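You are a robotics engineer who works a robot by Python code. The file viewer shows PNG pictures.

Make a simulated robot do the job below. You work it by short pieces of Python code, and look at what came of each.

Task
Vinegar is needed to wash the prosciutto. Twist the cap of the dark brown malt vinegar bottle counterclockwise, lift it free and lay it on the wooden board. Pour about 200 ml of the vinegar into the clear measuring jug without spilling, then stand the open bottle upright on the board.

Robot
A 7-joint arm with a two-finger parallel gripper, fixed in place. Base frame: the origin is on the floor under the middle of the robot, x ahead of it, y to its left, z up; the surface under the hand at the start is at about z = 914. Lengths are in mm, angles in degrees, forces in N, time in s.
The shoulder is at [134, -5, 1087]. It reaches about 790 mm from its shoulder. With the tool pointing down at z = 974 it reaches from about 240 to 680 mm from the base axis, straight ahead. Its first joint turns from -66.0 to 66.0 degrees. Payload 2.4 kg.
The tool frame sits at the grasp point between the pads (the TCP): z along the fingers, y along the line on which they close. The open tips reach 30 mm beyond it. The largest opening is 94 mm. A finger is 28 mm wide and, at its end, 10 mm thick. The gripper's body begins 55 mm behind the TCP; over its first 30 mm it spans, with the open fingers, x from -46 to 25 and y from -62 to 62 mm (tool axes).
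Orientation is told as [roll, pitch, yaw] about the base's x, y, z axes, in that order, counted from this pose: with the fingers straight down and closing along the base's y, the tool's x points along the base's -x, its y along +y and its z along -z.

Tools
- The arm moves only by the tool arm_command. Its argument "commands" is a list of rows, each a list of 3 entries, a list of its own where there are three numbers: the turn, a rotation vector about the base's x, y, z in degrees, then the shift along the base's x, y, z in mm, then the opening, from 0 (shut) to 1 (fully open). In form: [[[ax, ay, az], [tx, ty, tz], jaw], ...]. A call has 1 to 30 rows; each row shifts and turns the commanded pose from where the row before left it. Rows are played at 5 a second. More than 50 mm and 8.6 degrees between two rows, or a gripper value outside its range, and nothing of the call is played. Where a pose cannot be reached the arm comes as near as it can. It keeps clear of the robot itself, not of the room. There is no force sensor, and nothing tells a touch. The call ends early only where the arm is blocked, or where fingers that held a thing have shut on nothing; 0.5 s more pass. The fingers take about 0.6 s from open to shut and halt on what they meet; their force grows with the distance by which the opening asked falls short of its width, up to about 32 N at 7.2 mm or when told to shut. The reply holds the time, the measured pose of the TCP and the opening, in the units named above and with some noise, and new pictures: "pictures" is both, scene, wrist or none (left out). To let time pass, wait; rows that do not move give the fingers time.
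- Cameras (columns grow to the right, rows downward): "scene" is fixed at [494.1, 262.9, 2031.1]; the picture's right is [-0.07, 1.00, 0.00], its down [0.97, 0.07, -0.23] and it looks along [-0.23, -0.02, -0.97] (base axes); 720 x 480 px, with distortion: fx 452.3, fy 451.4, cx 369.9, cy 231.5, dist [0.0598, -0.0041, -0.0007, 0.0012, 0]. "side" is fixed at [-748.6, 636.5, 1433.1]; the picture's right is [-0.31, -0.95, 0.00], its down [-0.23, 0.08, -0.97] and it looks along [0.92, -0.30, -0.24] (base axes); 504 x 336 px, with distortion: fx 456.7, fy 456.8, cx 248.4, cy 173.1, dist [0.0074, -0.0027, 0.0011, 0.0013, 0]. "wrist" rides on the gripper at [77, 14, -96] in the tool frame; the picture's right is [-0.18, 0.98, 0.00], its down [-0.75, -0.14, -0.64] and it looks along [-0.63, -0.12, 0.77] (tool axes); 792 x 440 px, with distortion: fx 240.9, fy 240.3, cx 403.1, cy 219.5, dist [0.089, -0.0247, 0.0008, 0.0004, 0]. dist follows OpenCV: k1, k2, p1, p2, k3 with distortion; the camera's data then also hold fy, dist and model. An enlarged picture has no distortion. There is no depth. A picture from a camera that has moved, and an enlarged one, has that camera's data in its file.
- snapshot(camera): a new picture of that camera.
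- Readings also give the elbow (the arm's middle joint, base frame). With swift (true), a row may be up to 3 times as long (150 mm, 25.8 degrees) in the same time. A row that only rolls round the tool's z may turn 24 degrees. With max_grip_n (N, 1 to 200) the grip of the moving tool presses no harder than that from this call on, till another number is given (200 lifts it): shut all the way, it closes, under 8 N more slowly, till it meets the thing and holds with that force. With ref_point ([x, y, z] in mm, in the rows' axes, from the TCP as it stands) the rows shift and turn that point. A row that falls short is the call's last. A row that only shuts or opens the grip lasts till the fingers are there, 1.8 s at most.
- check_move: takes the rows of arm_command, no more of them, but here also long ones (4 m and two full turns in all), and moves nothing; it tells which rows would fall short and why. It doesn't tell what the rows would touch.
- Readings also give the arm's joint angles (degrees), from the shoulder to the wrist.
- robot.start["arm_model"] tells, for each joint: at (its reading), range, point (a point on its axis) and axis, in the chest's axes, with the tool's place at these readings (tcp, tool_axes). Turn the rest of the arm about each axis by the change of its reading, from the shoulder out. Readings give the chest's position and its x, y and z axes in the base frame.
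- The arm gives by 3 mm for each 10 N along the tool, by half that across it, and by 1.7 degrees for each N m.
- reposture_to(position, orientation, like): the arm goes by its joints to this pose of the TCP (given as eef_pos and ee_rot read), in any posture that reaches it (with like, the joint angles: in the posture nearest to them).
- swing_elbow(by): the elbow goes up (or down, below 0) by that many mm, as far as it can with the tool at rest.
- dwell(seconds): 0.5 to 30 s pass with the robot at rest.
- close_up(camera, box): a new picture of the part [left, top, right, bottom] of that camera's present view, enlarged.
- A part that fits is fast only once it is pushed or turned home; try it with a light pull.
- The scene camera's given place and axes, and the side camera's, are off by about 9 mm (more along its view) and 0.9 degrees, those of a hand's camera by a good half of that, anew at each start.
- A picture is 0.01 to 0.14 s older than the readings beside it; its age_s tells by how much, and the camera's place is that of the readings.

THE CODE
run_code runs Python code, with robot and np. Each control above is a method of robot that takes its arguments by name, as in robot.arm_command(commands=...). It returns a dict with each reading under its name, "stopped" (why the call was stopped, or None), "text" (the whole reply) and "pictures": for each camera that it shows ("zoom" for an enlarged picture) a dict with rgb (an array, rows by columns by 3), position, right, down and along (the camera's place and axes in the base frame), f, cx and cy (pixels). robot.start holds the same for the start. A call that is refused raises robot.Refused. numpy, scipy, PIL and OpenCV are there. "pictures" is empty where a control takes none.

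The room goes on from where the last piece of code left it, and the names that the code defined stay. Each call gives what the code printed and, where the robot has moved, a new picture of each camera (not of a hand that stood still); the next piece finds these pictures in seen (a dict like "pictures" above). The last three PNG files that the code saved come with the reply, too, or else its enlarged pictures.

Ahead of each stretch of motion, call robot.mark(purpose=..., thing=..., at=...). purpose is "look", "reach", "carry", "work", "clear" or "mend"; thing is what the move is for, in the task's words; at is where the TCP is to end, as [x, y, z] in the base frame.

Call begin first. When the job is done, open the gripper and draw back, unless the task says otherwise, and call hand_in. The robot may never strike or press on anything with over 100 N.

Request:
begin()

```text
The code runs in /workdir/runs/start0.
time_s: 0.0
eef_pos: [404.2, 77.9, 1304.2]
ee_rot: [-0.1, 0.0, 0.0]
width: 93.9
joint angles: [2.1, -19.1, 0.4, 75.7, 0.0, 104.0, 17.0]
elbow: [161.9, 4.8, 1411.7]
chest position: [-0.1, -0.1, 1119.7]
chest axes: [[1.0, -0.0002, 0.0], [0.0002, 1.0, 0.0], [0.0, 0.0, 1.0]]
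at 0 s; pictures: scene, wrist, side
```

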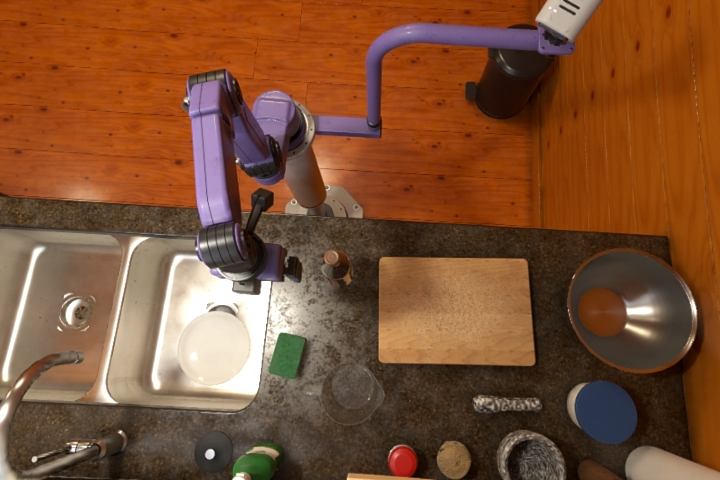

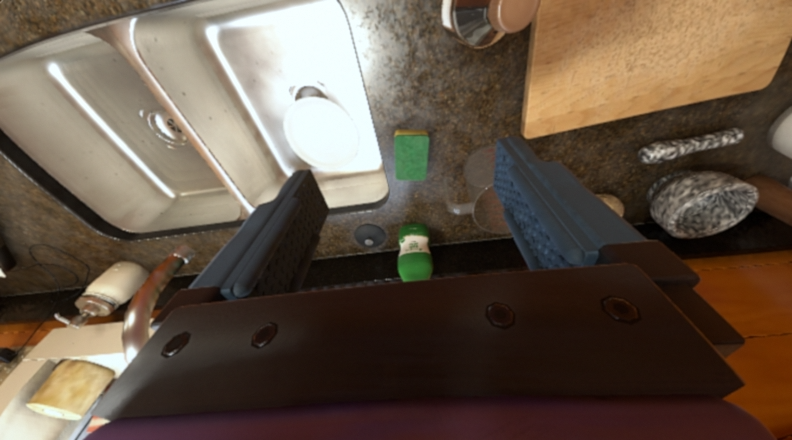

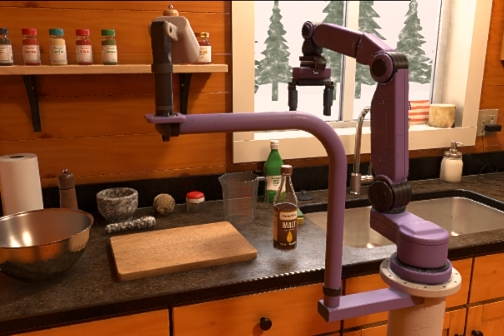

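```python
print(robot.start.keys())
import pprint
pprint.pprint(robot.start['arm_model'])
print(robot.start['text'])
for k,v in robot.start['pictures'].items():
    print(k,{a:b for a,b in v.items() if a!='rgb'})
z1=robot.close_up(camera='side',box=[210,140,330,260])
z2=robot.close_up(camera='scene',box=[290,230,410,320])
z3=robot.close_up(camera='scene',box=[290,350,410,440])
print(z1['text'])
for z in (z1,z2,z3):
    print({a:b for a,b in z['pictures']['zoom'].items() if a!='rgb'}, z['pictures']['zoom']['rgb'].shape)
```

```text
dict_keys(['stopped', 'text', 'time_s', 'eef_pos', 'ee_rot', 'width', 'joint angles', 'elbow', 'chest position', 'chest axes', 'pictures', 'arm_model'])
{'at': [2.05, -19.06, 0.36, 75.68, 0.0, 103.95, 17.02],
 'axis': [[0.0, 0.0, -1.0],
          [0.0, 0.0, -1.0],
          [-0.2925, 0.9563, 0.0],
          [-0.2925, 0.9563, 0.0],
          [0.928, 0.2838, 0.2413],
          [-0.2924, 0.9563, -0.0001],
          [0.0002, 0.0, -1.0]],
 'point': [[0.0, 0.0, -113.0],
           [133.9, -4.8, -33.0],
           [133.9, -4.8, 0.0],
           [161.0, 3.5, 291.0],
           [234.7, 26.0, 337.5],
           [404.4, 77.9, 381.6],
           [404.4, 77.9, 318.6]],
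 'range': [[-64.0, 64.0],
           [-129.0, 129.0],
           [-84.0, 118.0],
           [2.0, 147.0],
           [-164.0, 164.0],
           [-115.0, 115.0],
           [-172.0, 172.0]],
 'slides': [False, False, False, False, False, False, False],
 'tcp': [404.4, 77.9, 183.6],
 'tool_axes': [[-1.0, 0.0002, -0.0002],
               [0.0002, 1.0, 0.0],
               [0.0002, 0.0, -1.0]]}
time_s: 0.0
eef_pos: [404.2, 77.9, 1304.2]
ee_rot: [-0.1, 0.0, 0.0]
width: 93.9
joint angles: [2.1, -19.1, 0.4, 75.7, 0.0, 104.0, 17.0]
elbow: [161.9, 4.8, 1411.7]
chest position: [-0.1, -0.1, 1119.7]
chest axes: [[1.0, -0.0002, 0.0], [0.0002, 1.0, 0.0], [0.0, 0.0, 1.0]]
scene {'position': array([ 494.1,  262.9, 2031.1]), 'right': array([-0.0725,  0.9974,  0.    ]), 'down': array([ 0.9703,  0.0705, -0.2314]), 'along': array([-0.2308, -0.0168, -0.9728]), 'f': 452.3, 'cx': 369.9, 'cy': 231.5, 'fy': 451.4, 'dist': array([ 0.0598, -0.0041, -0.0007,  0.0012,  0.    ]), 'model': 'radial', 'age_s': 0.045}
wrist {'position': array([ 327.1,   92.9, 1400.5]), 'right': array([1.834e-01, 9.830e-01, 1.000e-04]), 'down': array([ 0.7526, -0.1406,  0.6433]), 'along': array([ 0.6324, -0.1179, -0.7656]), 'f': 240.9, 'cx': 403.1, 'cy': 219.5, 'fy': 240.3, 'dist': array([ 0.089 , -0.0247,  0.0008,  0.0004,  0.    ]), 'model': 'radial', 'age_s': 0.04}
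side {'position': array([-748.6,  636.5, 1433.1]), 'right': array([-0.3117, -0.9502,  0.    ]), 'down': array([-0.2307,  0.0757, -0.9701]), 'along': array([ 0.9217, -0.3024, -0.2428]), 'f': 456.7, 'cx': 248.4, 'cy': 173.1, 'fy': 456.8, 'dist': array([ 0.0074, -0.0027,  0.0011,  0.0013,  0.    ]), 'model': 'radial', 'age_s': 0.047}
2.77 times; it has an f, cx and cy of its own
{'position': array([-748.6,  636.5, 1433.1]), 'right': array([-0.3117, -0.9502,  0.    ]), 'down': array([-0.2307,  0.0757, -0.9701]), 'along': array([ 0.9217, -0.3024, -0.2428]), 'f': 1263.3, 'cx': 192.2, 'cy': 91.4, 'age_s': 0.047} (332, 504, 3)
{'position': array([ 494.1,  262.9, 2031.1]), 'right': array([-0.0725,  0.9974,  0.    ]), 'down': array([ 0.9703,  0.0705, -0.2314]), 'along': array([-0.2308, -0.0168, -0.9728]), 'f': 2423.5, 'cx': 466.4, 'cy': 7.9, 'age_s': 0.045} (482, 720, 3)
{'position': array([ 494.1,  262.9, 2031.1]), 'right': array([-0.0725,  0.9974,  0.    ]), 'down': array([ 0.9703,  0.0705, -0.2314]), 'along': array([-0.2308, -0.0168, -0.9728]), 'f': 2466.3, 'cx': 468.0, 'cy': -644.3, 'age_s': 0.045} (482, 720, 3)
at 0 s; pictures: 002_zoom.png, 003_zoom.png, 004_zoom.png
```

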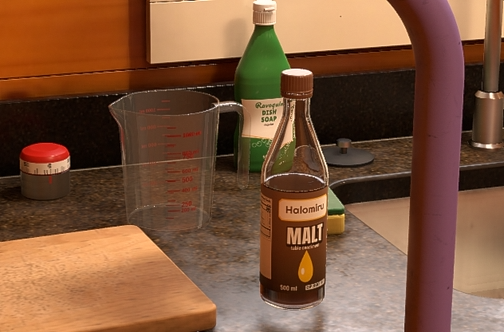

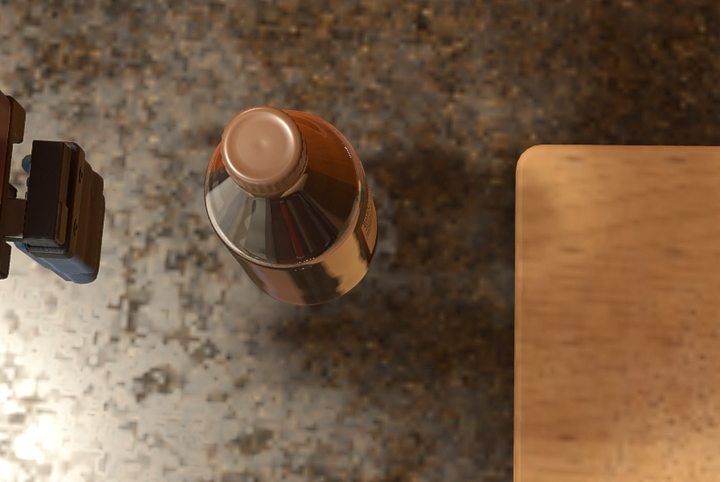

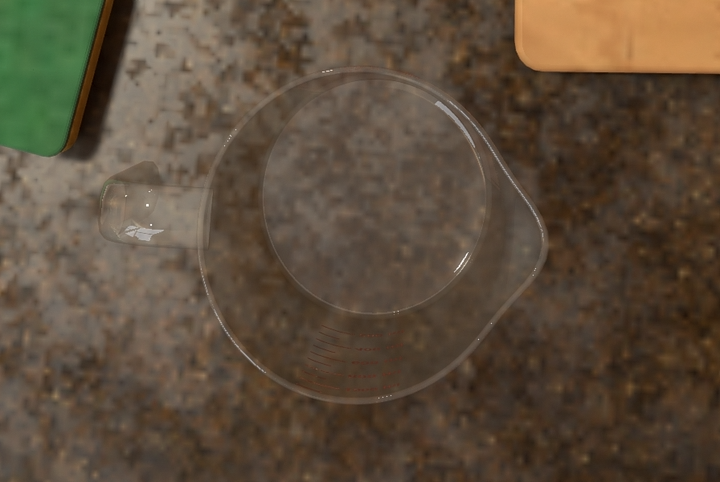

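```python
from PIL import Image
import cv2
def zoom(cam,box,name=None,scale=2):
    z=robot.close_up(camera=cam,box=box)['pictures']['zoom']
    if name:
        im=Image.fromarray(z['rgb']); im=im.resize((im.width*scale,im.height*scale),Image.LANCZOS); im.save(name)
    return z
a=zoom('side',[244,158,328,214],'a.png')
b=zoom('side',[244,200,328,256],'b.png')
c=zoom('side',[198,168,282,224],'c.png')
for z in (a,b,c): print(z['f'],z['cx'],z['cy'],z['rgb'].shape)
```

```text
2704.6 29.4 89.5 (332, 504, 3)
2708.7 29.1 -159.4 (332, 504, 3)
2708.7 301.9 30.0 (332, 504, 3)
at 0 s; pictures: a.png, b.png, c.png
```

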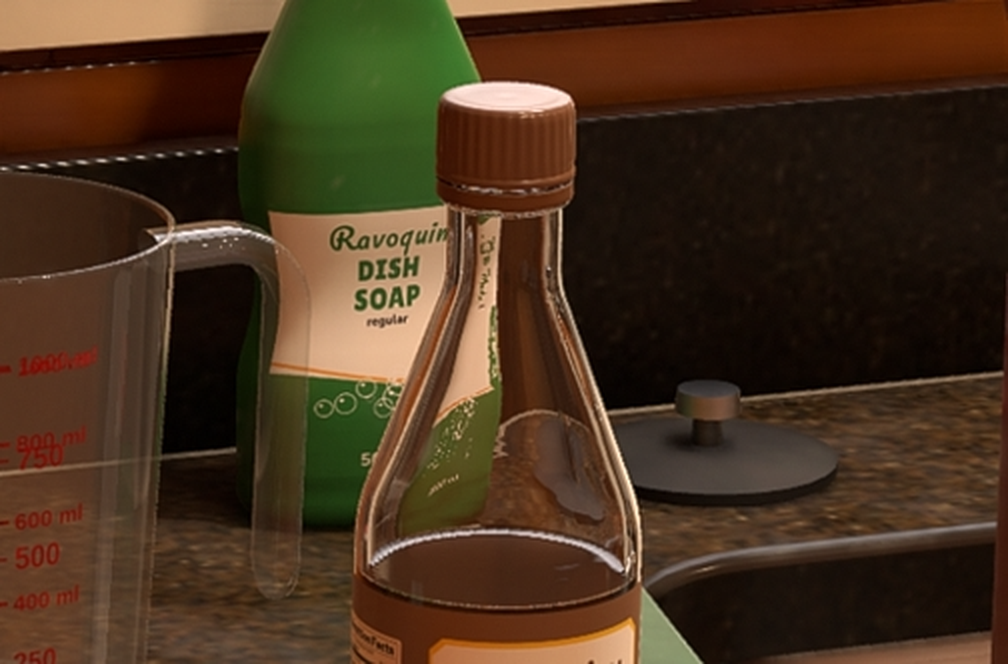

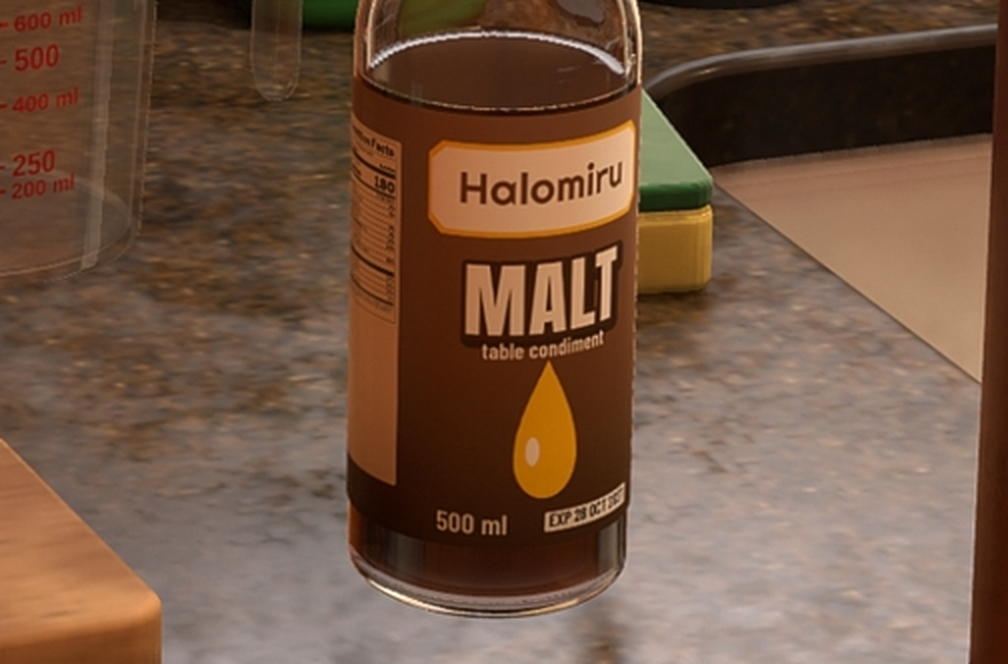

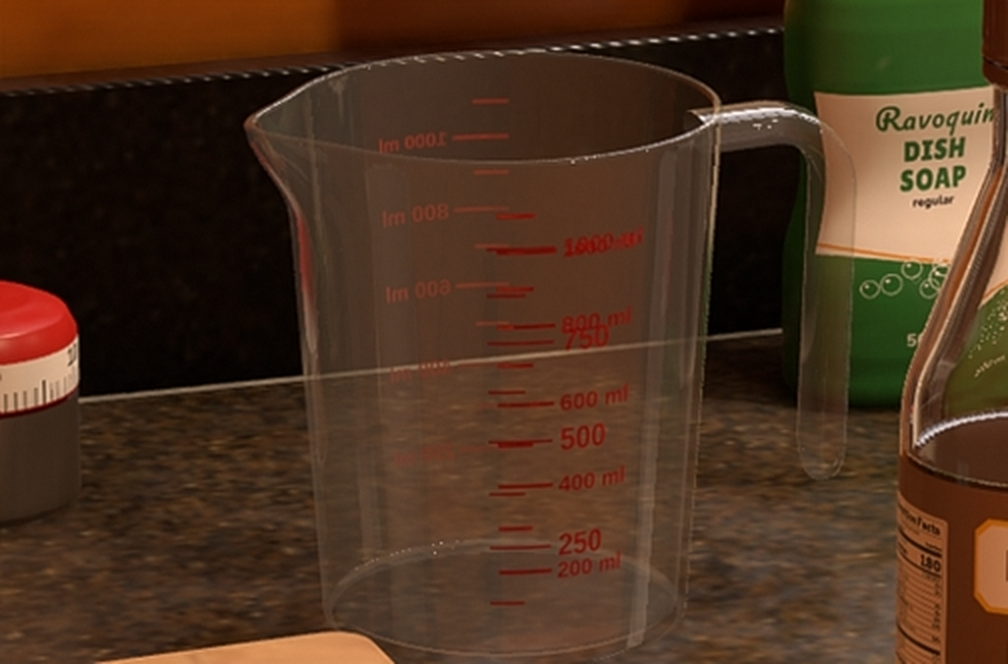

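```python
def ray(c,u,v):
    if 'dist' in c:
        K=np.array([[c['f'],0,c['cx']],[0,c['fy'],c['cy']],[0,0,1]])
        x,y=cv2.undistortPointsIter(np.array([[[u,v]]],float),K,np.array(c['dist']),None,None,(3,100,1e-9))[0,0]
    else:
        x=(u-c['cx'])/c['f'];y=(v-c['cy'])/c['f']
    d=c['right']*x+c['down']*y+c['along']
    return np.array(c['position']),d/np.linalg.norm(d)
def onz(c,u,v,z):
    p,d=ray(c,u,v);return p+d*(z-p[2])/d[2]
def tri(*rs):
    A=np.zeros((3,3));b=np.zeros(3)
    for p,d in rs:
        M=np.eye(3)-np.outer(d,d);A+=M;b+=M@p
    x=np.linalg.solve(A,b)
    return x,[float(np.linalg.norm(np.cross(x-p,d))) for p,d in rs]
def proj(c,P):
    P=np.atleast_2d(P)-c['position']
    x=P@c['right']/(P@c['along']);y=P@c['down']/(P@c['along'])
    if 'dist' in c:
        k1,k2,p1,p2,k3=c['dist'];r=x*x+y*y;s=1+k1*r+k2*r*r
        x,y=x*s+2*p1*x*y+p2*(r+2*x*x),y*s+p1*(r+2*y*y)+2*p2*x*y
        return np.c_[c['f']*x+c['cx'],c['fy']*y+c['cy']]
    return np.c_[c['f']*x+c['cx'],c['f']*y+c['cy']]
np.set_printoptions(precision=1,suppress=True)
Z2=z2['pictures']['zoom'];Z3=z3['pictures']['zoom']
S=robot.start['pictures']
print('cap top',tri(ray(a,506/2,97/2),ray(Z2,261,145)))
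print('bottle base front side',onz(b,487/2,617/2,914), 'scene',onz(Z2,310,304,914))
print('jug bottom',onz(Z3,375,197,917), onz(Z3,263,197,917),onz(Z3,487,197,917))
print('jug rim',tri(ray(c,512/2,106/2),ray(Z3,358,236)))
for uv in [(379,257),(528,259),(535,366),(379,363)]: print(onz(S['scene'],*uv,932))
g1=zoom('side',[270,62,354,118],'a.png')
g2=zoom('scene',[200,220,320,300],'b.png',1)
g3=zoom('wrist',[410,0,590,100],'c.png',1)
print(g1['f'],g2['f'],g3['f'])
```

```text
cap top (array([ 342.8,  174.8, 1156.2]), [1.8193238938330591, 1.8193238938329708])
bottle base front side [335.7 175.4 914. ] scene [374.1 181.9 914. ]
jug bottom [603.1 230.7 917. ] [606.6 182.8 917. ] [599.6 278.7 917. ]
jug rim (array([ 601.1,  225. , 1067.2]), [5.094216801728583, 5.094216801728541])
[296.3 271.  932. ]
[274.5 634.  932. ]
[524.3 646.2 932. ]
[546.1 287.8 932. ]
2704.6 2724.3 1111.6
at 0 s; pictures: a.png, b.png, c.png
```

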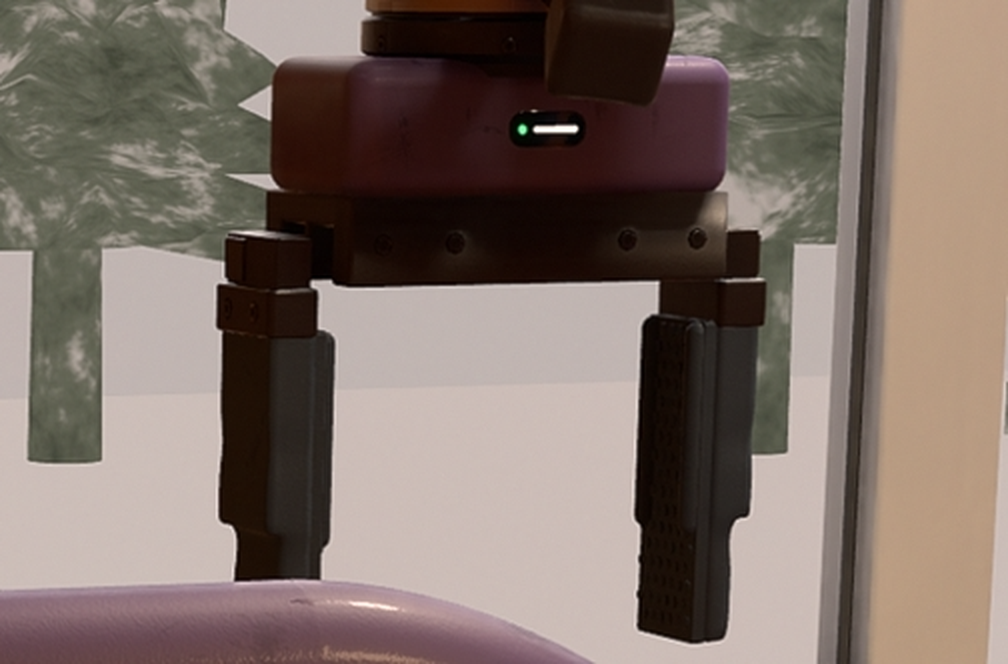

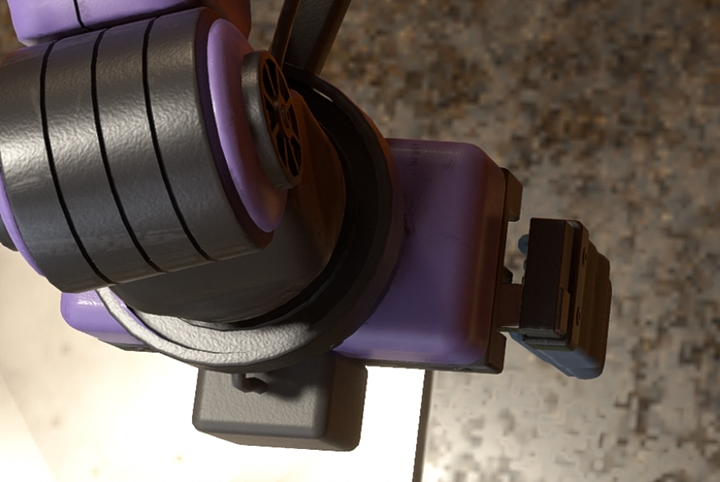

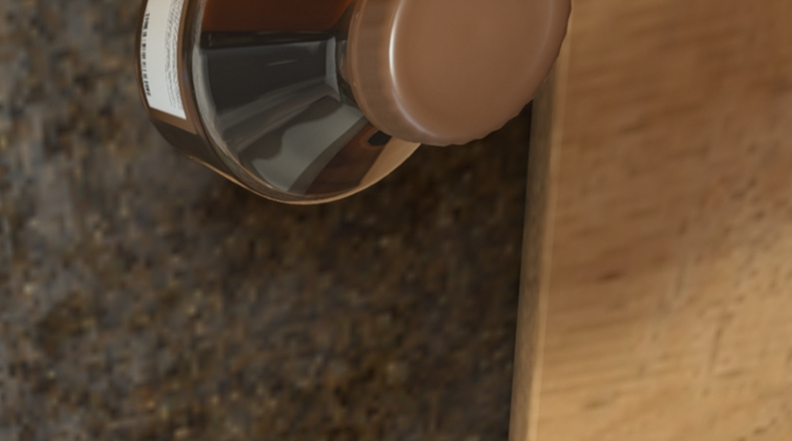

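```python
print(proj(g1,[[404.3,31,1274],[404.3,125,1274],[379,16,1359],[379,140,1359]])*2)
print(proj(g2,[[404.3,135,1274],[404.3,145,1359],[404.3,78,1430],[429,140,1389],[379,140,1389]]))
print(proj(S['wrist'],[[404.3,31,1274],[390.3,31,1274],[418.3,31,1274],[404.3,125,1274],[390.3,125,1274],[418.3,125,1274]]))
print('cap', tri(ray(g3,480,45),ray(Z2,261,145)),tri(ray(g3,480,45),ray(a,253,48.5)))
w=zoom('wrist',[250,120,560,290],'c.png',1)
print(proj(w,[[404.3,31,1274],[390.3,31,1274],[418.3,31,1274],[404.3,125,1274],[390.3,125,1274],[418.3,125,1274]]))
bd=zoom('side',[100,200,268,312],'a.png',2)
bs=zoom('scene',[370,245,550,375],'b.png',1)
```

```text
[[661.4 652.8]
 [297.3 668.4]
 [786.4 294. ]
 [290.7 304.3]]
[[583.8 352.8]
 [570.8 311.1]
 [221.7 243.5]
 [517.7 395. ]
 [541.7 187. ]]
[[328.9 196.4]
 [319.8 177.2]
 [337.  213.5]
 [481.6 171.9]
 [482.4 149.2]
 [481.  191.7]]
cap (array([ 344.1,  176.6, 1158.4]), [0.3235270770835509, 0.32352707708356754]) (array([ 343.5,  174.8, 1157.1]), [2.180514477685623, 2.1805144776857275])
[[199.1 197.3]
 [176.1 147.5]
 [219.6 241.6]
 [594.5 133.9]
 [595.8  75.8]
 [593.3 185.2]]
at 0 s; pictures: c.png, a.png, b.png
```

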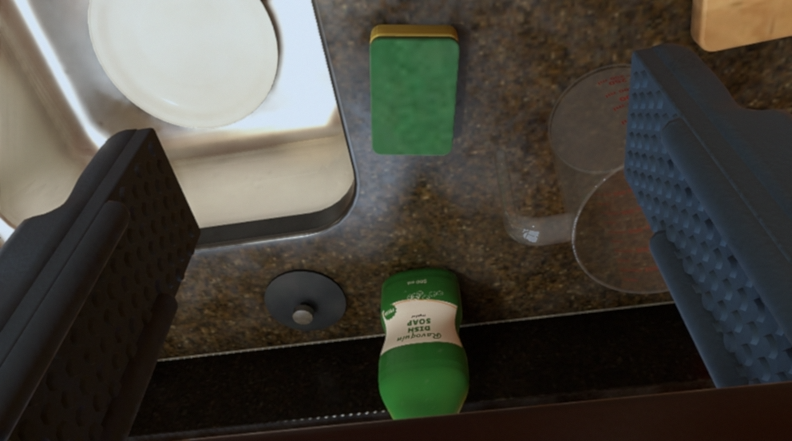

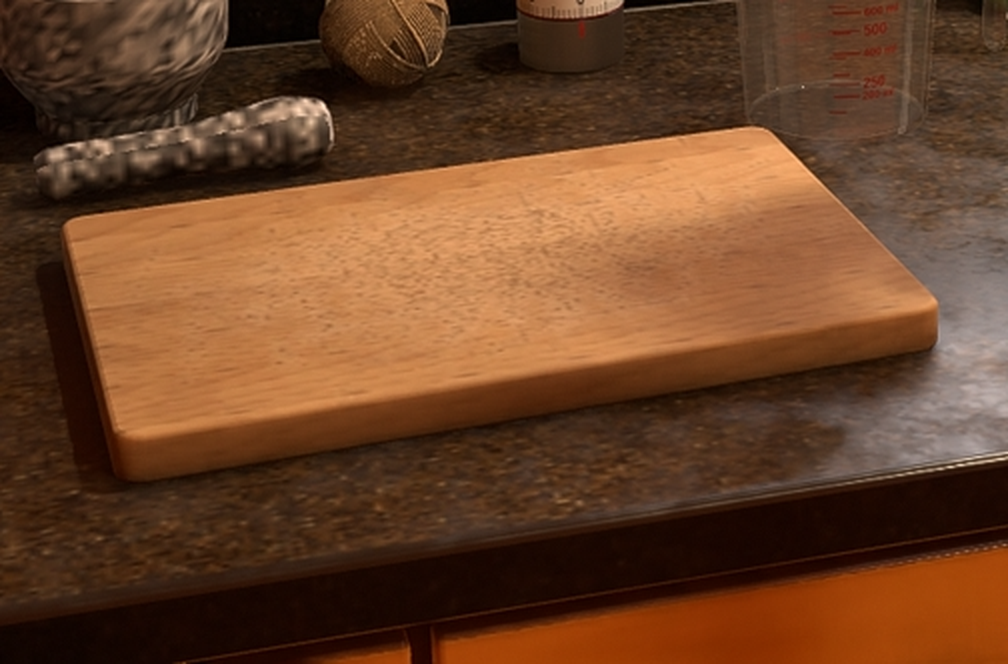

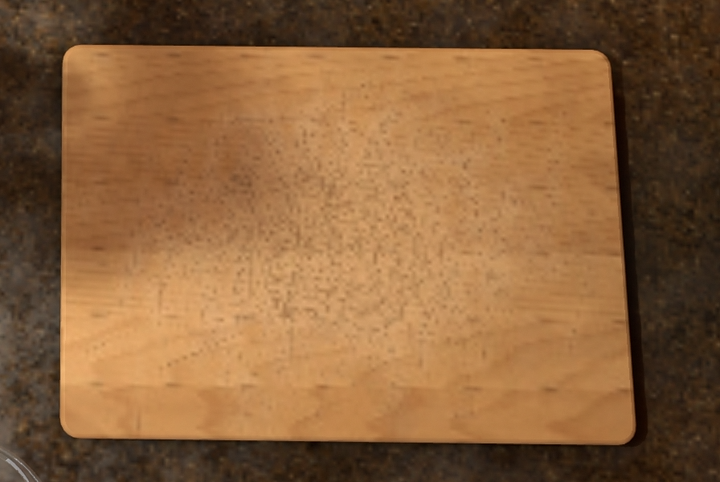

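```python
from scipy.spatial.transform import Rotation as Rot, Slerp
from scipy.optimize import least_squares
AM=robot.start['arm_model'];CH=np.array([0,0,1120.0])
q0=np.array(AM['at']);AX=np.array(AM['axis']);PT=np.array(AM['point']);RG=np.array(AM['range'])
R0=np.diag([-1.,1,-1])
def fk(q,pts=False):
    R=np.eye(3);t=np.zeros(3);P=[]
    for i in range(7):
        P.append(R@PT[i]+t+CH)
        Ri=Rot.from_rotvec(AX[i]/np.linalg.norm(AX[i])*np.radians(q[i]-q0[i])).as_matrix()
        t=t+R@(PT[i]-Ri@PT[i]);R=R@Ri
    p=R@np.array(AM['tcp'])+t+CH
    return (p,R@R0,np.array(P)) if pts else (p,R@R0)
def R_of(rpy): return Rot.from_euler('xyz',rpy,degrees=True).as_matrix()@R0
def rpy_of(R): return Rot.from_matrix(R@R0.T).as_euler('xyz',degrees=True)
def ik(p,R,qi,w=0.02,q1=None):
    def f(q):
        pp,RR=fk(q)
        e=[pp-p,Rot.from_matrix(RR@R.T).as_rotvec()*300,w*(q-qi)]
        if q1 is not None:e.append([q[0]-q1])
        return np.concatenate(e)
    s=least_squares(f,np.clip(qi,RG[:,0]+.1,RG[:,1]-.1),bounds=(RG[:,0],RG[:,1]))
    return s.x,np.linalg.norm(s.fun[:6])
def Rside(head,down,camup=True):
    h=np.radians(head);d=np.radians(down)
    z=np.array([np.cos(h)*np.cos(d),np.sin(h)*np.cos(d),-np.sin(d)])
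    x=np.array([np.cos(h)*np.sin(d),np.sin(h)*np.sin(d),np.cos(d)])*(1 if camup else -1)
    return np.c_[x,np.cross(z,x),z]
rng=np.random.default_rng(0)
for camup in (True,False):
  for head in (30,45,60,75,90,110):
    for down in (0,15,30):
        sols=[]
        for k in range(10):
            q,e=ik(np.array([345,175,1000.]),Rside(head,down,camup),rng.uniform(RG[:,0],RG[:,1])*.7,w=0.001)
            if e<1:
                q,e=ik(np.array([345,175,1000.]),Rside(head,down,camup),q,w=0.001)
                sols.append((np.min(np.minimum(q-RG[:,0],RG[:,1]-q)),q))
        if sols:
            m,q=max(sols,key=lambda s:s[0]);print(camup,head,down,len(sols),round(m),q)
        else: print(camup,head,down,'none')
print('post',tri(ray(S['scene'],374,125),ray(S['side'],332,295)),tri(ray(S['scene'],555,42),ray(S['side'],165,122)))
print(robot.check_move(commands=[[[0,0,-113],[-60,97,-100],.6],[[0,0,0],[0,0,-42],.6],[[0,0,160],[0,0,0],.6],[[0,0,160],[0,0,0],.6]])['text'])
```

```text
True 30 0 5 1 [  41.2 -107.3   56.5  145.9 -141.7  107.9   13.7]
True 30 15 3 0 [  47.7 -111.2   41.3  147.  -147.5   82.     4.6]
True 30 30 2 0 [  44.9 -106.    28.   147.  -147.3   55.8   -3.1]
True 45 0 none
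True 45 15 none
True 45 30 none
True 60 0 5 3 [-61.3  93.4  54.5 139.2  88.   89.5 -13.7]
True 60 15 5 2 [-61.5  91.8  41.3 143.8  91.1  75.   -5.2]
True 60 30 5 0 [ 47.4 -84.   28.  147.  155.3  55.4   2.4]
True 75 0 1 2 [-23.2  45.2  56.1 145.1  83.5  87.5 -21.1]
True 75 15 4 4 [ 60.5 -85.5  42.  135.4 129.4  73.3   2.1]
True 75 30 8 4 [  58.7  -86.9   31.4  135.3  -53.8  -51.5 -167.6]
True 90 0 4 15 [-32.3  54.4  53.9 131.9  67.9  87.8  -5.3]
True 90 15 8 13 [-38.5  61.   42.2 133.9  66.6  76.5   3.7]
True 90 30 8 12 [ 42.7 -63.7  31.6 134.8 102.8  56.   15.4]
True 110 0 7 24 [ 23.  -31.2  54.6 122.6  78.1  90.6   2.8]
True 110 15 8 25 [-35.1  50.4  45.  121.8  52.7  82.8  10.8]
True 110 30 7 16 [  37.6  -55.4   35.8  123.3 -103.6  -62.9 -156.4]
False 30 0 5 6 [  52.2 -115.5   55.   141.4   34.4 -103.6    9.2]
False 30 15 2 0 [  47.7 -111.1   41.3  147.    32.5  -82.     4.7]
False 30 30 2 0 [  44.9 -105.9   28.   147.    32.7  -55.8   -3.1]
False 45 0 2 3 [  61.4 -108.7   54.8  140.6    2.4 -105.3    0.7]
False 45 15 5 0 [  64.  -110.7   41.3  142.6    1.7  -78.9    0.1]
False 45 30 3 1 [  53.3 -101.6   28.3  145.7    3.5  -54.1   -0.4]
False 60 0 5 4 [-53.4  85.4  55.4 142.8 -91.9 -89.4 -18.1]
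False 60 15 6 2 [-59.9  90.2  41.3 144.6 -88.7 -75.1  -6. ]
False 60 30 8 4 [ 60.5 -97.   29.9 140.2 -26.3 -51.    5.1]
False 75 0 2 7 [ -36.1   63.3   54.7  140.4 -101.7  -86.9  -14.8]
False 75 15 5 0 [ 64.  -89.1  42.3 133.6 -50.9 -72.4   3.3]
False 75 30 9 5 [ 45.4 -72.3  29.3 142.2 -52.3 -54.5   7.8]
False 90 0 4 17 [ 43.7 -59.4  53.9 130.3 -74.3 -91.1  -4. ]
False 90 15 8 14 [ -50.    74.7   43.4  128.2 -116.4  -78.7    7.8]
False 90 30 8 12 [ -43.3   62.9   31.5  135.1 -116.   -65.2   13.9]
False 110 0 7 22 [  -8.    14.    54.3  125.1 -116.   -90.3    0.6]
False 110 15 9 20 [ -20.1   30.2   43.6  127.2 -121.8  -79.7    8.1]
False 110 30 4 11 [ -48.6   64.    37.2  119.8   47.1   74.7 -160.7]
post (array([-30.6, 232.4, 985.3]), [2.9266539239542966, 2.926653923954275]) (array([ -26.5,  540.1, 1337.3]), [2.292395761044317, 2.2923957610441765])
every row is in reach
at 0 s; pictures: scene, wrist, side
```

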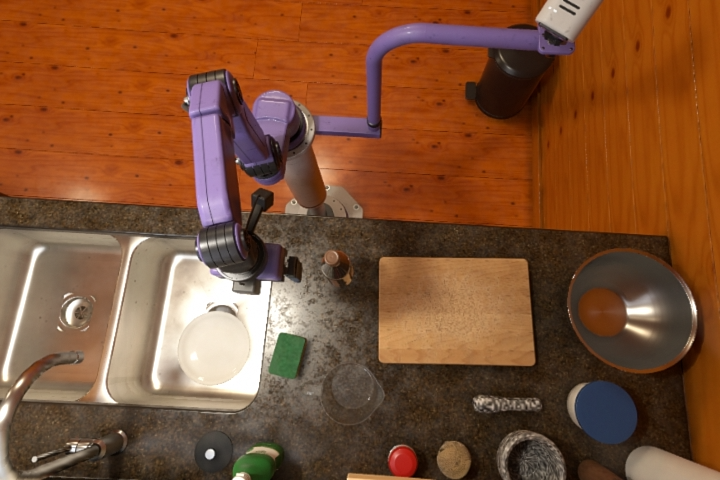

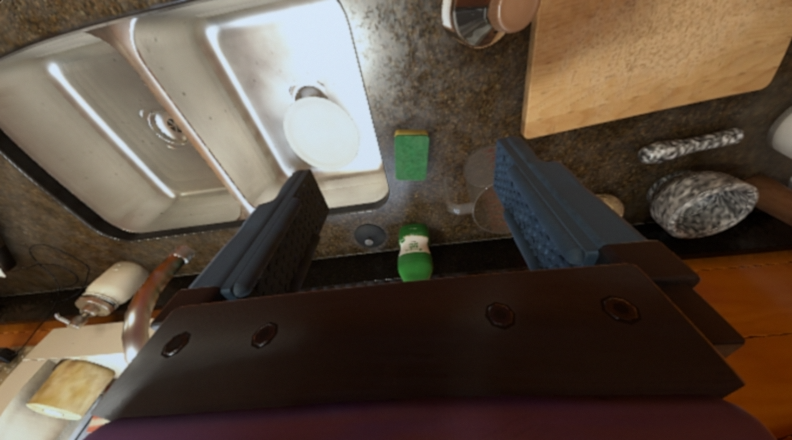

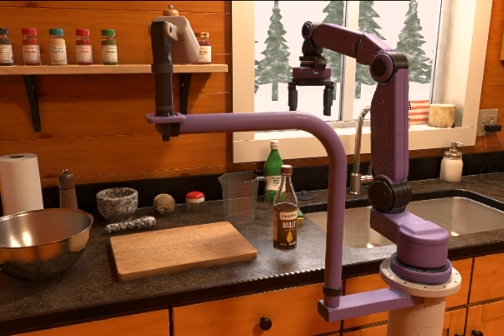

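```python
CP=np.array([404.4,77.9,1304.0]);CR=R0.copy();JAW=1.0
def rows_from(poses,jaws,p0=None,r0=None):
    p=CP.copy() if p0 is None else p0;R=CR.copy() if r0 is None else r0;rows=[]
    for (pp,RR),j in zip(poses,jaws):
        rows.append([[float(x) for x in Rot.from_matrix(RR@R.T).as_rotvec(degrees=True)],[float(x) for x in (np.array(pp)-p)],float(np.clip(j,0,1))])
        p=np.array(pp,float);R=RR
    return rows
def line(p1,R1,n,p0=None,r0=None,ease=True):
    p0=CP if p0 is None else np.array(p0,float);r0=CR if r0 is None else r0
    rv=Rot.from_matrix(R1@r0.T).as_rotvec()
    w=np.ones(n)
    if ease and n>=4: w[0]=w[-1]=.5
    s=np.cumsum(w)/w.sum()
    return [(p0+(np.array(p1)-p0)*k,Rot.from_rotvec(rv*k).as_matrix()@r0) for k in s]
def show(r):
    print('t',r['time_s'],'pos',r['eef_pos'],'rot',r['ee_rot'],'w',r['width'],'q',r['joint angles'],'stop',r['stopped'],'| cmd',CP,rpy_of(CR))
def play(poses,jaws=None,**kw):
    global CP,CR,JAW,last
    if jaws is None: jaws=[JAW]*len(poses)
    if np.isscalar(jaws): jaws=[jaws]*len(poses)
    for i in range(0,len(poses),30):
        rows=rows_from(poses[i:i+30],jaws[i:i+30])
        last=robot.arm_command(commands=rows,**kw)
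        k=min(i+30,len(poses))-1
        CP,CR,JAW=np.array(poses[k][0],float),poses[k][1],jaws[k]
        show(last)
        if last['stopped']: print(last['text']);break
    return last
robot.mark(purpose='reach',thing='cap of the malt vinegar bottle',at=[344,175,1163])
ps=line([344,175,1200],R_of([0,0,-113]),15)
r=play(ps,list(np.linspace(1,.6,15)))
print(r['text'])
a2=zoom('side',[244,130,328,186],'a.png')
w2=zoom('wrist',[270,90,540,240],'b.png',1)
print(proj(a2,[[344,175,1170]])*2)
```

```text
t 3.5 pos [343.3, 174.4, 1199.7] rot [-0.1, 0.1, -113.1] w 56.1 q [-27.8, 1.4, -8.7, 107.3, 0.1, 81.4, 139.5] stop None | cmd [ 344.  175. 1200.] [   0.    0. -113.]
time_s: 3.5
eef_pos: [343.3, 174.4, 1199.7]
ee_rot: [-0.1, 0.1, -113.1]
width: 56.1
joint angles: [-27.8, 1.4, -8.7, 107.3, 0.1, 81.4, 139.5]
elbow: [103.6, 54.4, 1412.6]
joints allow a turn about the tool's z of: [40.0, -330.0]
chest position: [-0.1, -0.1, 1119.7]
chest axes: [[1.0, 0.0, 0.0], [0.0, 1.0, 0.0], [0.0, 0.0, 1.0]]
[[496.5 368.7]]
at 4 s; pictures: scene, wrist, side, a.png, b.png
```

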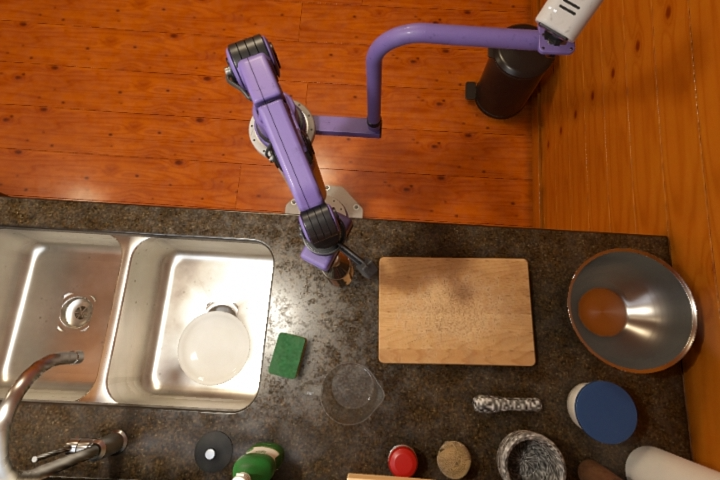

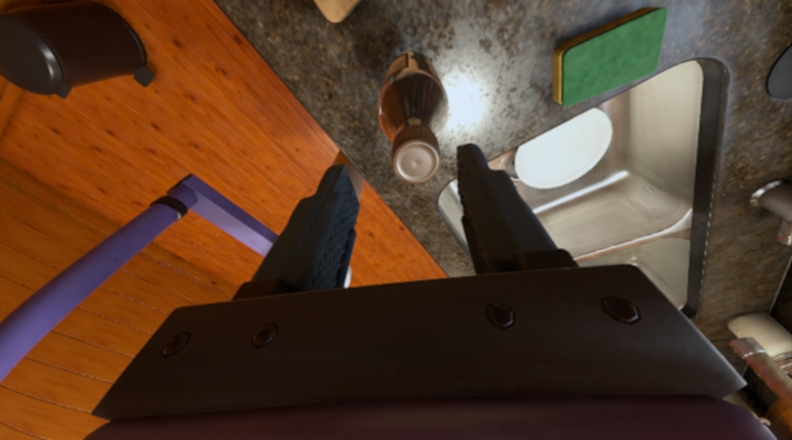

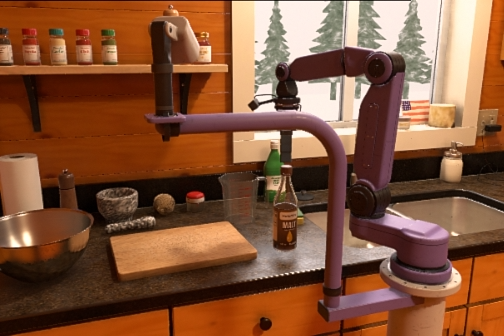

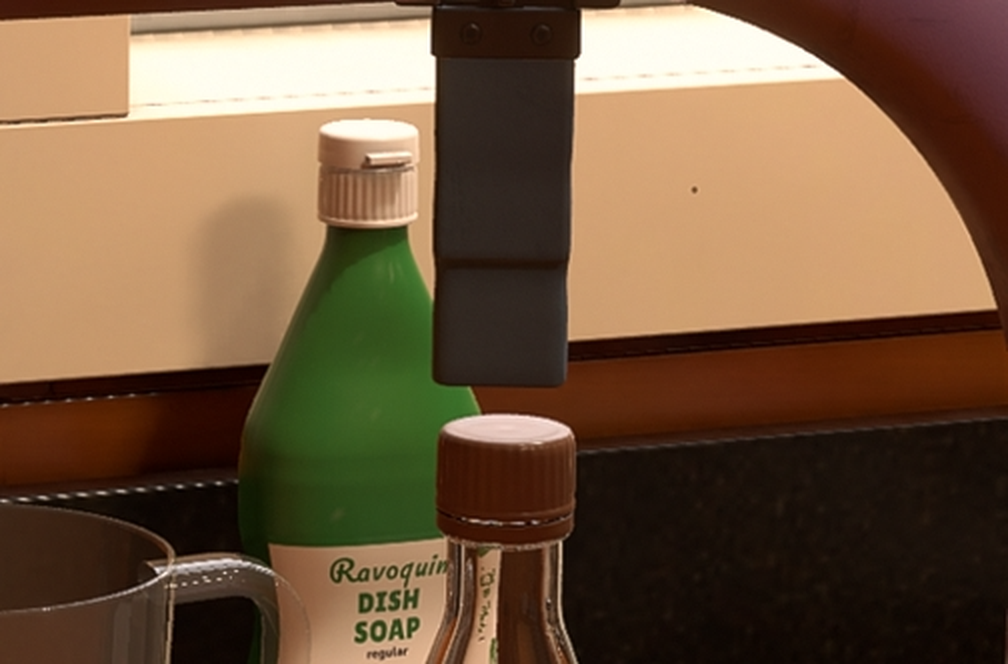

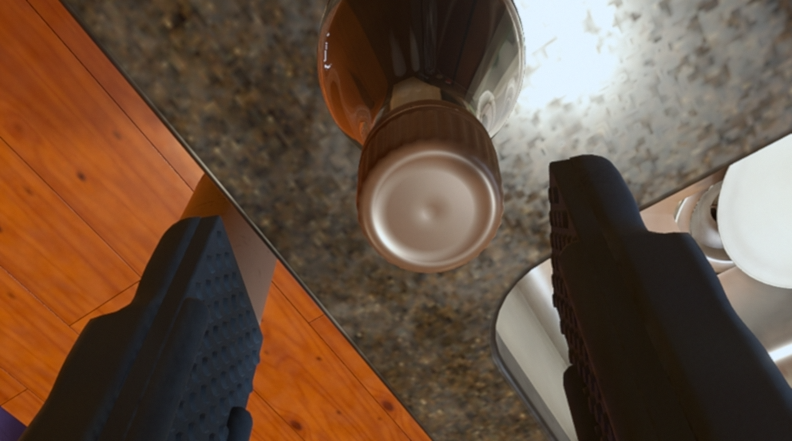

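```python
T1=(np.array(r['eef_pos']),R_of(r['ee_rot']));T0=(np.array(robot.start['eef_pos']),R_of(robot.start['ee_rot']))
sp=zoom('scene',[180,320,360,480],'a.png',1)
w3=zoom('wrist',[490,0,700,117],'b.png',1)
w4=zoom('wrist',[290,0,500,117],'c.png',1)
```

```text
at 4 s; pictures: a.png, b.png, c.png
```

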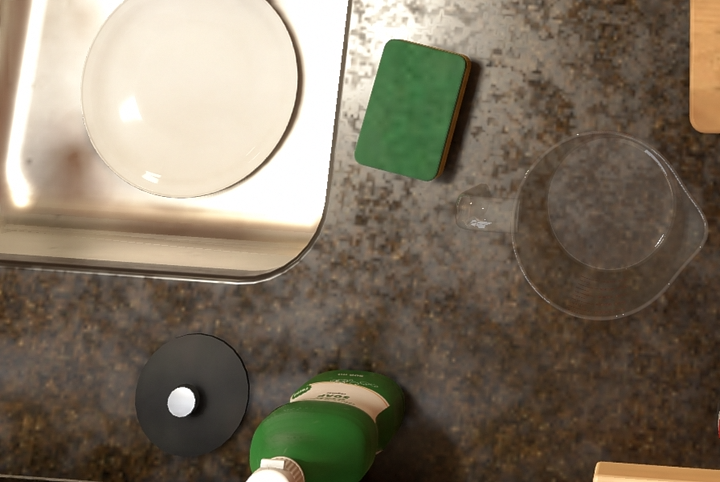

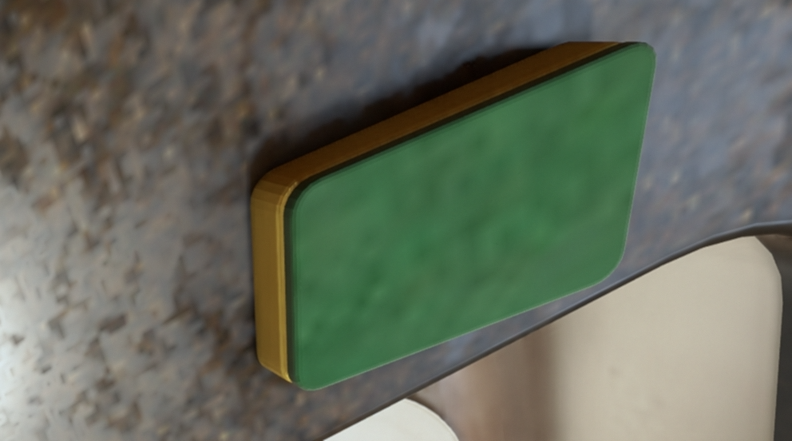

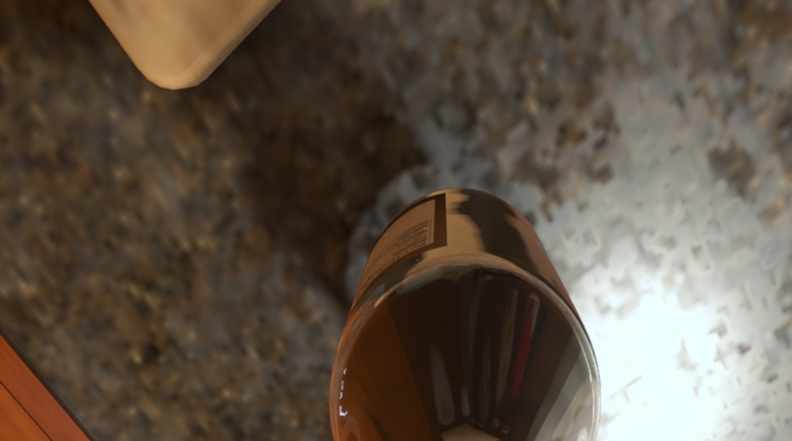

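```python
def corr(c,kind,X,T=None):
    x=X[{'side':0,'scene':1,'wrist':2}[kind]]
    c=dict(c);B=np.c_[c['right'],c['down'],c['along']]
    c['position']=c['position']+B@x[:3]
    B=B@Rot.from_rotvec(np.radians(x[3:])).as_matrix()
    c['right'],c['down'],c['along']=B.T
    return c
def tp(T,v): return T[0]+T[1]@np.array(v,float)
OBS=[('cap',w2,'wrist',429,211,2),('cap',g3,'wrist',480,45,12),('cap',Z2,'scene',261,145,1.5),('cap',a,'side',253,48.5,1),
('knob',sp,'scene',181,401,1.5),('knob',w,'wrist',303,317,2),('knob',a,'side',353.5,193.5,1),
('A',sp,'scene',388,38,2),('B',sp,'scene',468,56,2),('C',sp,'scene',434,183,2),('D',sp,'scene',353,162,2),
('A',w,'wrist',370,38,2),('B',w,'wrist',459,39,2),('C',w,'wrist',454,156,2),('D',w,'wrist',372,154,2),
('A',w3,'wrist',298,396,4),('B',w3,'wrist',293,190,4),('C',w3,'wrist',659,36,4),('D',w3,'wrist',620,278,4),
('E',bs,'scene',63,44,2),('F',bs,'scene',610,50,2),('G',bs,'scene',636,445,2),('H',bs,'scene',60,438,2),
('E',bd,'side',472.5,151.5,1.5),('F',bd,'side',58,218,1.5),('G',bd,'side',30,109,1.5),('H',bd,'side',382,61.5,1.5),
('E',w4,'wrist',175,105,6),('H',w,'wrist',698,53,3)]
names=sorted({o[0] for o in OBS})
P0=np.array([tri(*[ray(o[1],o[3],o[4]) for o in OBS if o[0]==n])[0] for n in names])
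def KN(e):
    return [(tp(T0,[14,-47-e,30]),w,'wrist',153,128,3),(tp(T0,[-14,-47-e,30]),w,'wrist',200,232,3),(tp(T0,[14,47+e,30]),w,'wrist',632,52,3),(tp(T0,[-14,47+e,30]),w,'wrist',625,168,3),
    (tp(T1,[14,-28-e,30]),w2,'wrist',222,216,3),(tp(T1,[-14,-28-e,30]),w2,'wrist',262,337,3),(tp(T1,[14,28+e,30]),w2,'wrist',550,163,3),(tp(T1,[-14,28+e,30]),w2,'wrist',552,290,6),
    (tp(T0,[0,-47-e,30]),g1,'side',333.5,317.5,1.5),(tp(T1,[0,-37-e,30]),a2,'side',250,193,1.5)]
def res(v):
    X=v[:18].reshape(3,6);e=v[18];P=v[19:].reshape(-1,3);o=[]
    for n,c,k,u,vv,s in OBS:o+=list((proj(corr(c,k,X),P[names.index(n)])[0]-[u,vv])/s)
    for p,c,k,u,vv,s in KN(e):o+=list((proj(corr(c,k,X),p)[0]-[u,vv])/s)
    sg=np.array([6,6,10,.6,.6,.6]);o+=list(X[0]/sg)+list(X[1]/sg)+list(X[2]/sg/.6)+[e/1.]
    return np.array(o)
s=least_squares(res,np.r_[np.zeros(19),P0.ravel()])
X=s.x[:18].reshape(3,6);PP=dict(zip(names,s.x[19:].reshape(-1,3)))
cov=np.sqrt(np.diag(np.linalg.inv(s.jac.T@s.jac)))
print(X,s.x[18]);print(PP);print(cov[19:].reshape(-1,3));print(s.fun)
cs=lambda c:corr(c,'side',X);cc=lambda c:corr(c,'scene',X);cw=lambda c:corr(c,'wrist',X)
print('base',onz(cs(b),487/2,617/2,914),onz(cc(Z2),310,304,917),onz(cw(w4),460,188,917))
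print('jug bottom',onz(cc(Z3),375,197,917),'rim',tri(ray(cs(c),512/2,106/2),ray(cc(Z3),358,236)))
```

```text
[[-3.9  4.9 -3.8  0.   0.2 -0. ]
 [ 0.9  2.5  2.3 -0.3 -0.4  0.6]
 [-1.2  2.8 11.5  0.3  0.  -0.8]] 1.7104665518219957
{'A': array([498.7,  42.1, 946.7]), 'B': array([509.2, 105.1, 948.1]), 'C': array([601. ,  88.9, 949.5]), 'D': array([590.2,  25.7, 949. ]), 'E': array([306.4, 263.7, 935.4]), 'F': array([287.4, 621.5, 935.1]), 'G': array([535.9, 634.7, 934.4]), 'H': array([554.3, 277. , 936.2]), 'cap': array([ 349.4,  170.2, 1149.9]), 'knob': array([764.4, -79.6, 944. ])}
[[1.4 1.8 4.8]
 [1.4 1.3 4.7]
 [2.1 1.4 4.1]
 [2.  1.8 4.3]
 [1.3 1.1 2.1]
 [2.4 2.4 2.8]
 [2.4 2.6 3.4]
 [1.5 1.3 2.8]
 [0.4 0.4 0.7]
 [3.  2.1 3.1]]
[ 0.1  0.2 -0.8 -0.8  0.3  0.2 -0.1 -0.   0.2  0.2  0.  -0.5  0.1 -0.1
 -0.4 -0.4 -0.2  0.4  0.  -0.6 -0.7 -0.5  0.2  0.6  0.4  0.2 -1.1 -0.7
  0.2  0.1 -0.4 -0.3 -0.3  0.3  0.4 -0.6 -0.1 -0.5 -0.1  0.5 -0.1 -0.
  0.1  0.   0.3 -0.2 -0.3  0.  -0.1 -0.   0.2  0.1 -0.  -0.  -0.6  0.7
 -0.5  0.3  1.1 -0.5  1.4 -0.3  0.1 -0.8 -0.4  1.4 -1.3 -0.   0.1  0.5
 -0.2 -0.4  0.4  1.2  0.1 -0.3  0.   0.5 -0.6  0.8 -0.4  0.   0.3 -0.1
  0.2  0.4  0.2 -0.5 -0.7  1.  -0.3  0.8  1.9  0.9  0.  -2.3  1.7]
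base [323.4 180.4 914. ] [382.7 173.6 917. ] [368.2 197.6 917. ]
jug bottom [611.4 220.  917. ] rim (array([ 610.2,  218.6, 1059.5]), [1.7913538980300265, 1.7913538980300325])
at 4 s; pictures: none, as the robot has not moved
```

```python
robot.mark(purpose='reach',thing='cap of the malt vinegar bottle',at=[350,170.5,1165])
Rg=R_of([0,0,-113])
ps=[(np.array(p),Rg) for p in ([347.5,172.4,1191],[350,170.5,1178],[350,170.5,1168],[350,170.5,1165],[350,170.5,1165])]
r=play(ps,[.6,.55,.5,.5,0])
a3=zoom('side',[244,140,328,196],'a.png')
b3=zoom('side',[244,200,328,256],'b.png')
w5=zoom('wrist',[270,90,540,240],'c.png',1)
```

```text
t 5.5 pos [350.2, 169.9, 1166.9] rot [-0.1, 0.1, -113.1] w 30.6 q [-27.1, 1.8, -7.2, 113.1, 0.0, 74.1, 138.4] stop None | cmd [ 350.   170.5 1165. ] [   0.    0. -113.]
at 6 s; pictures: scene, wrist, side, a.png, b.png, c.png
```

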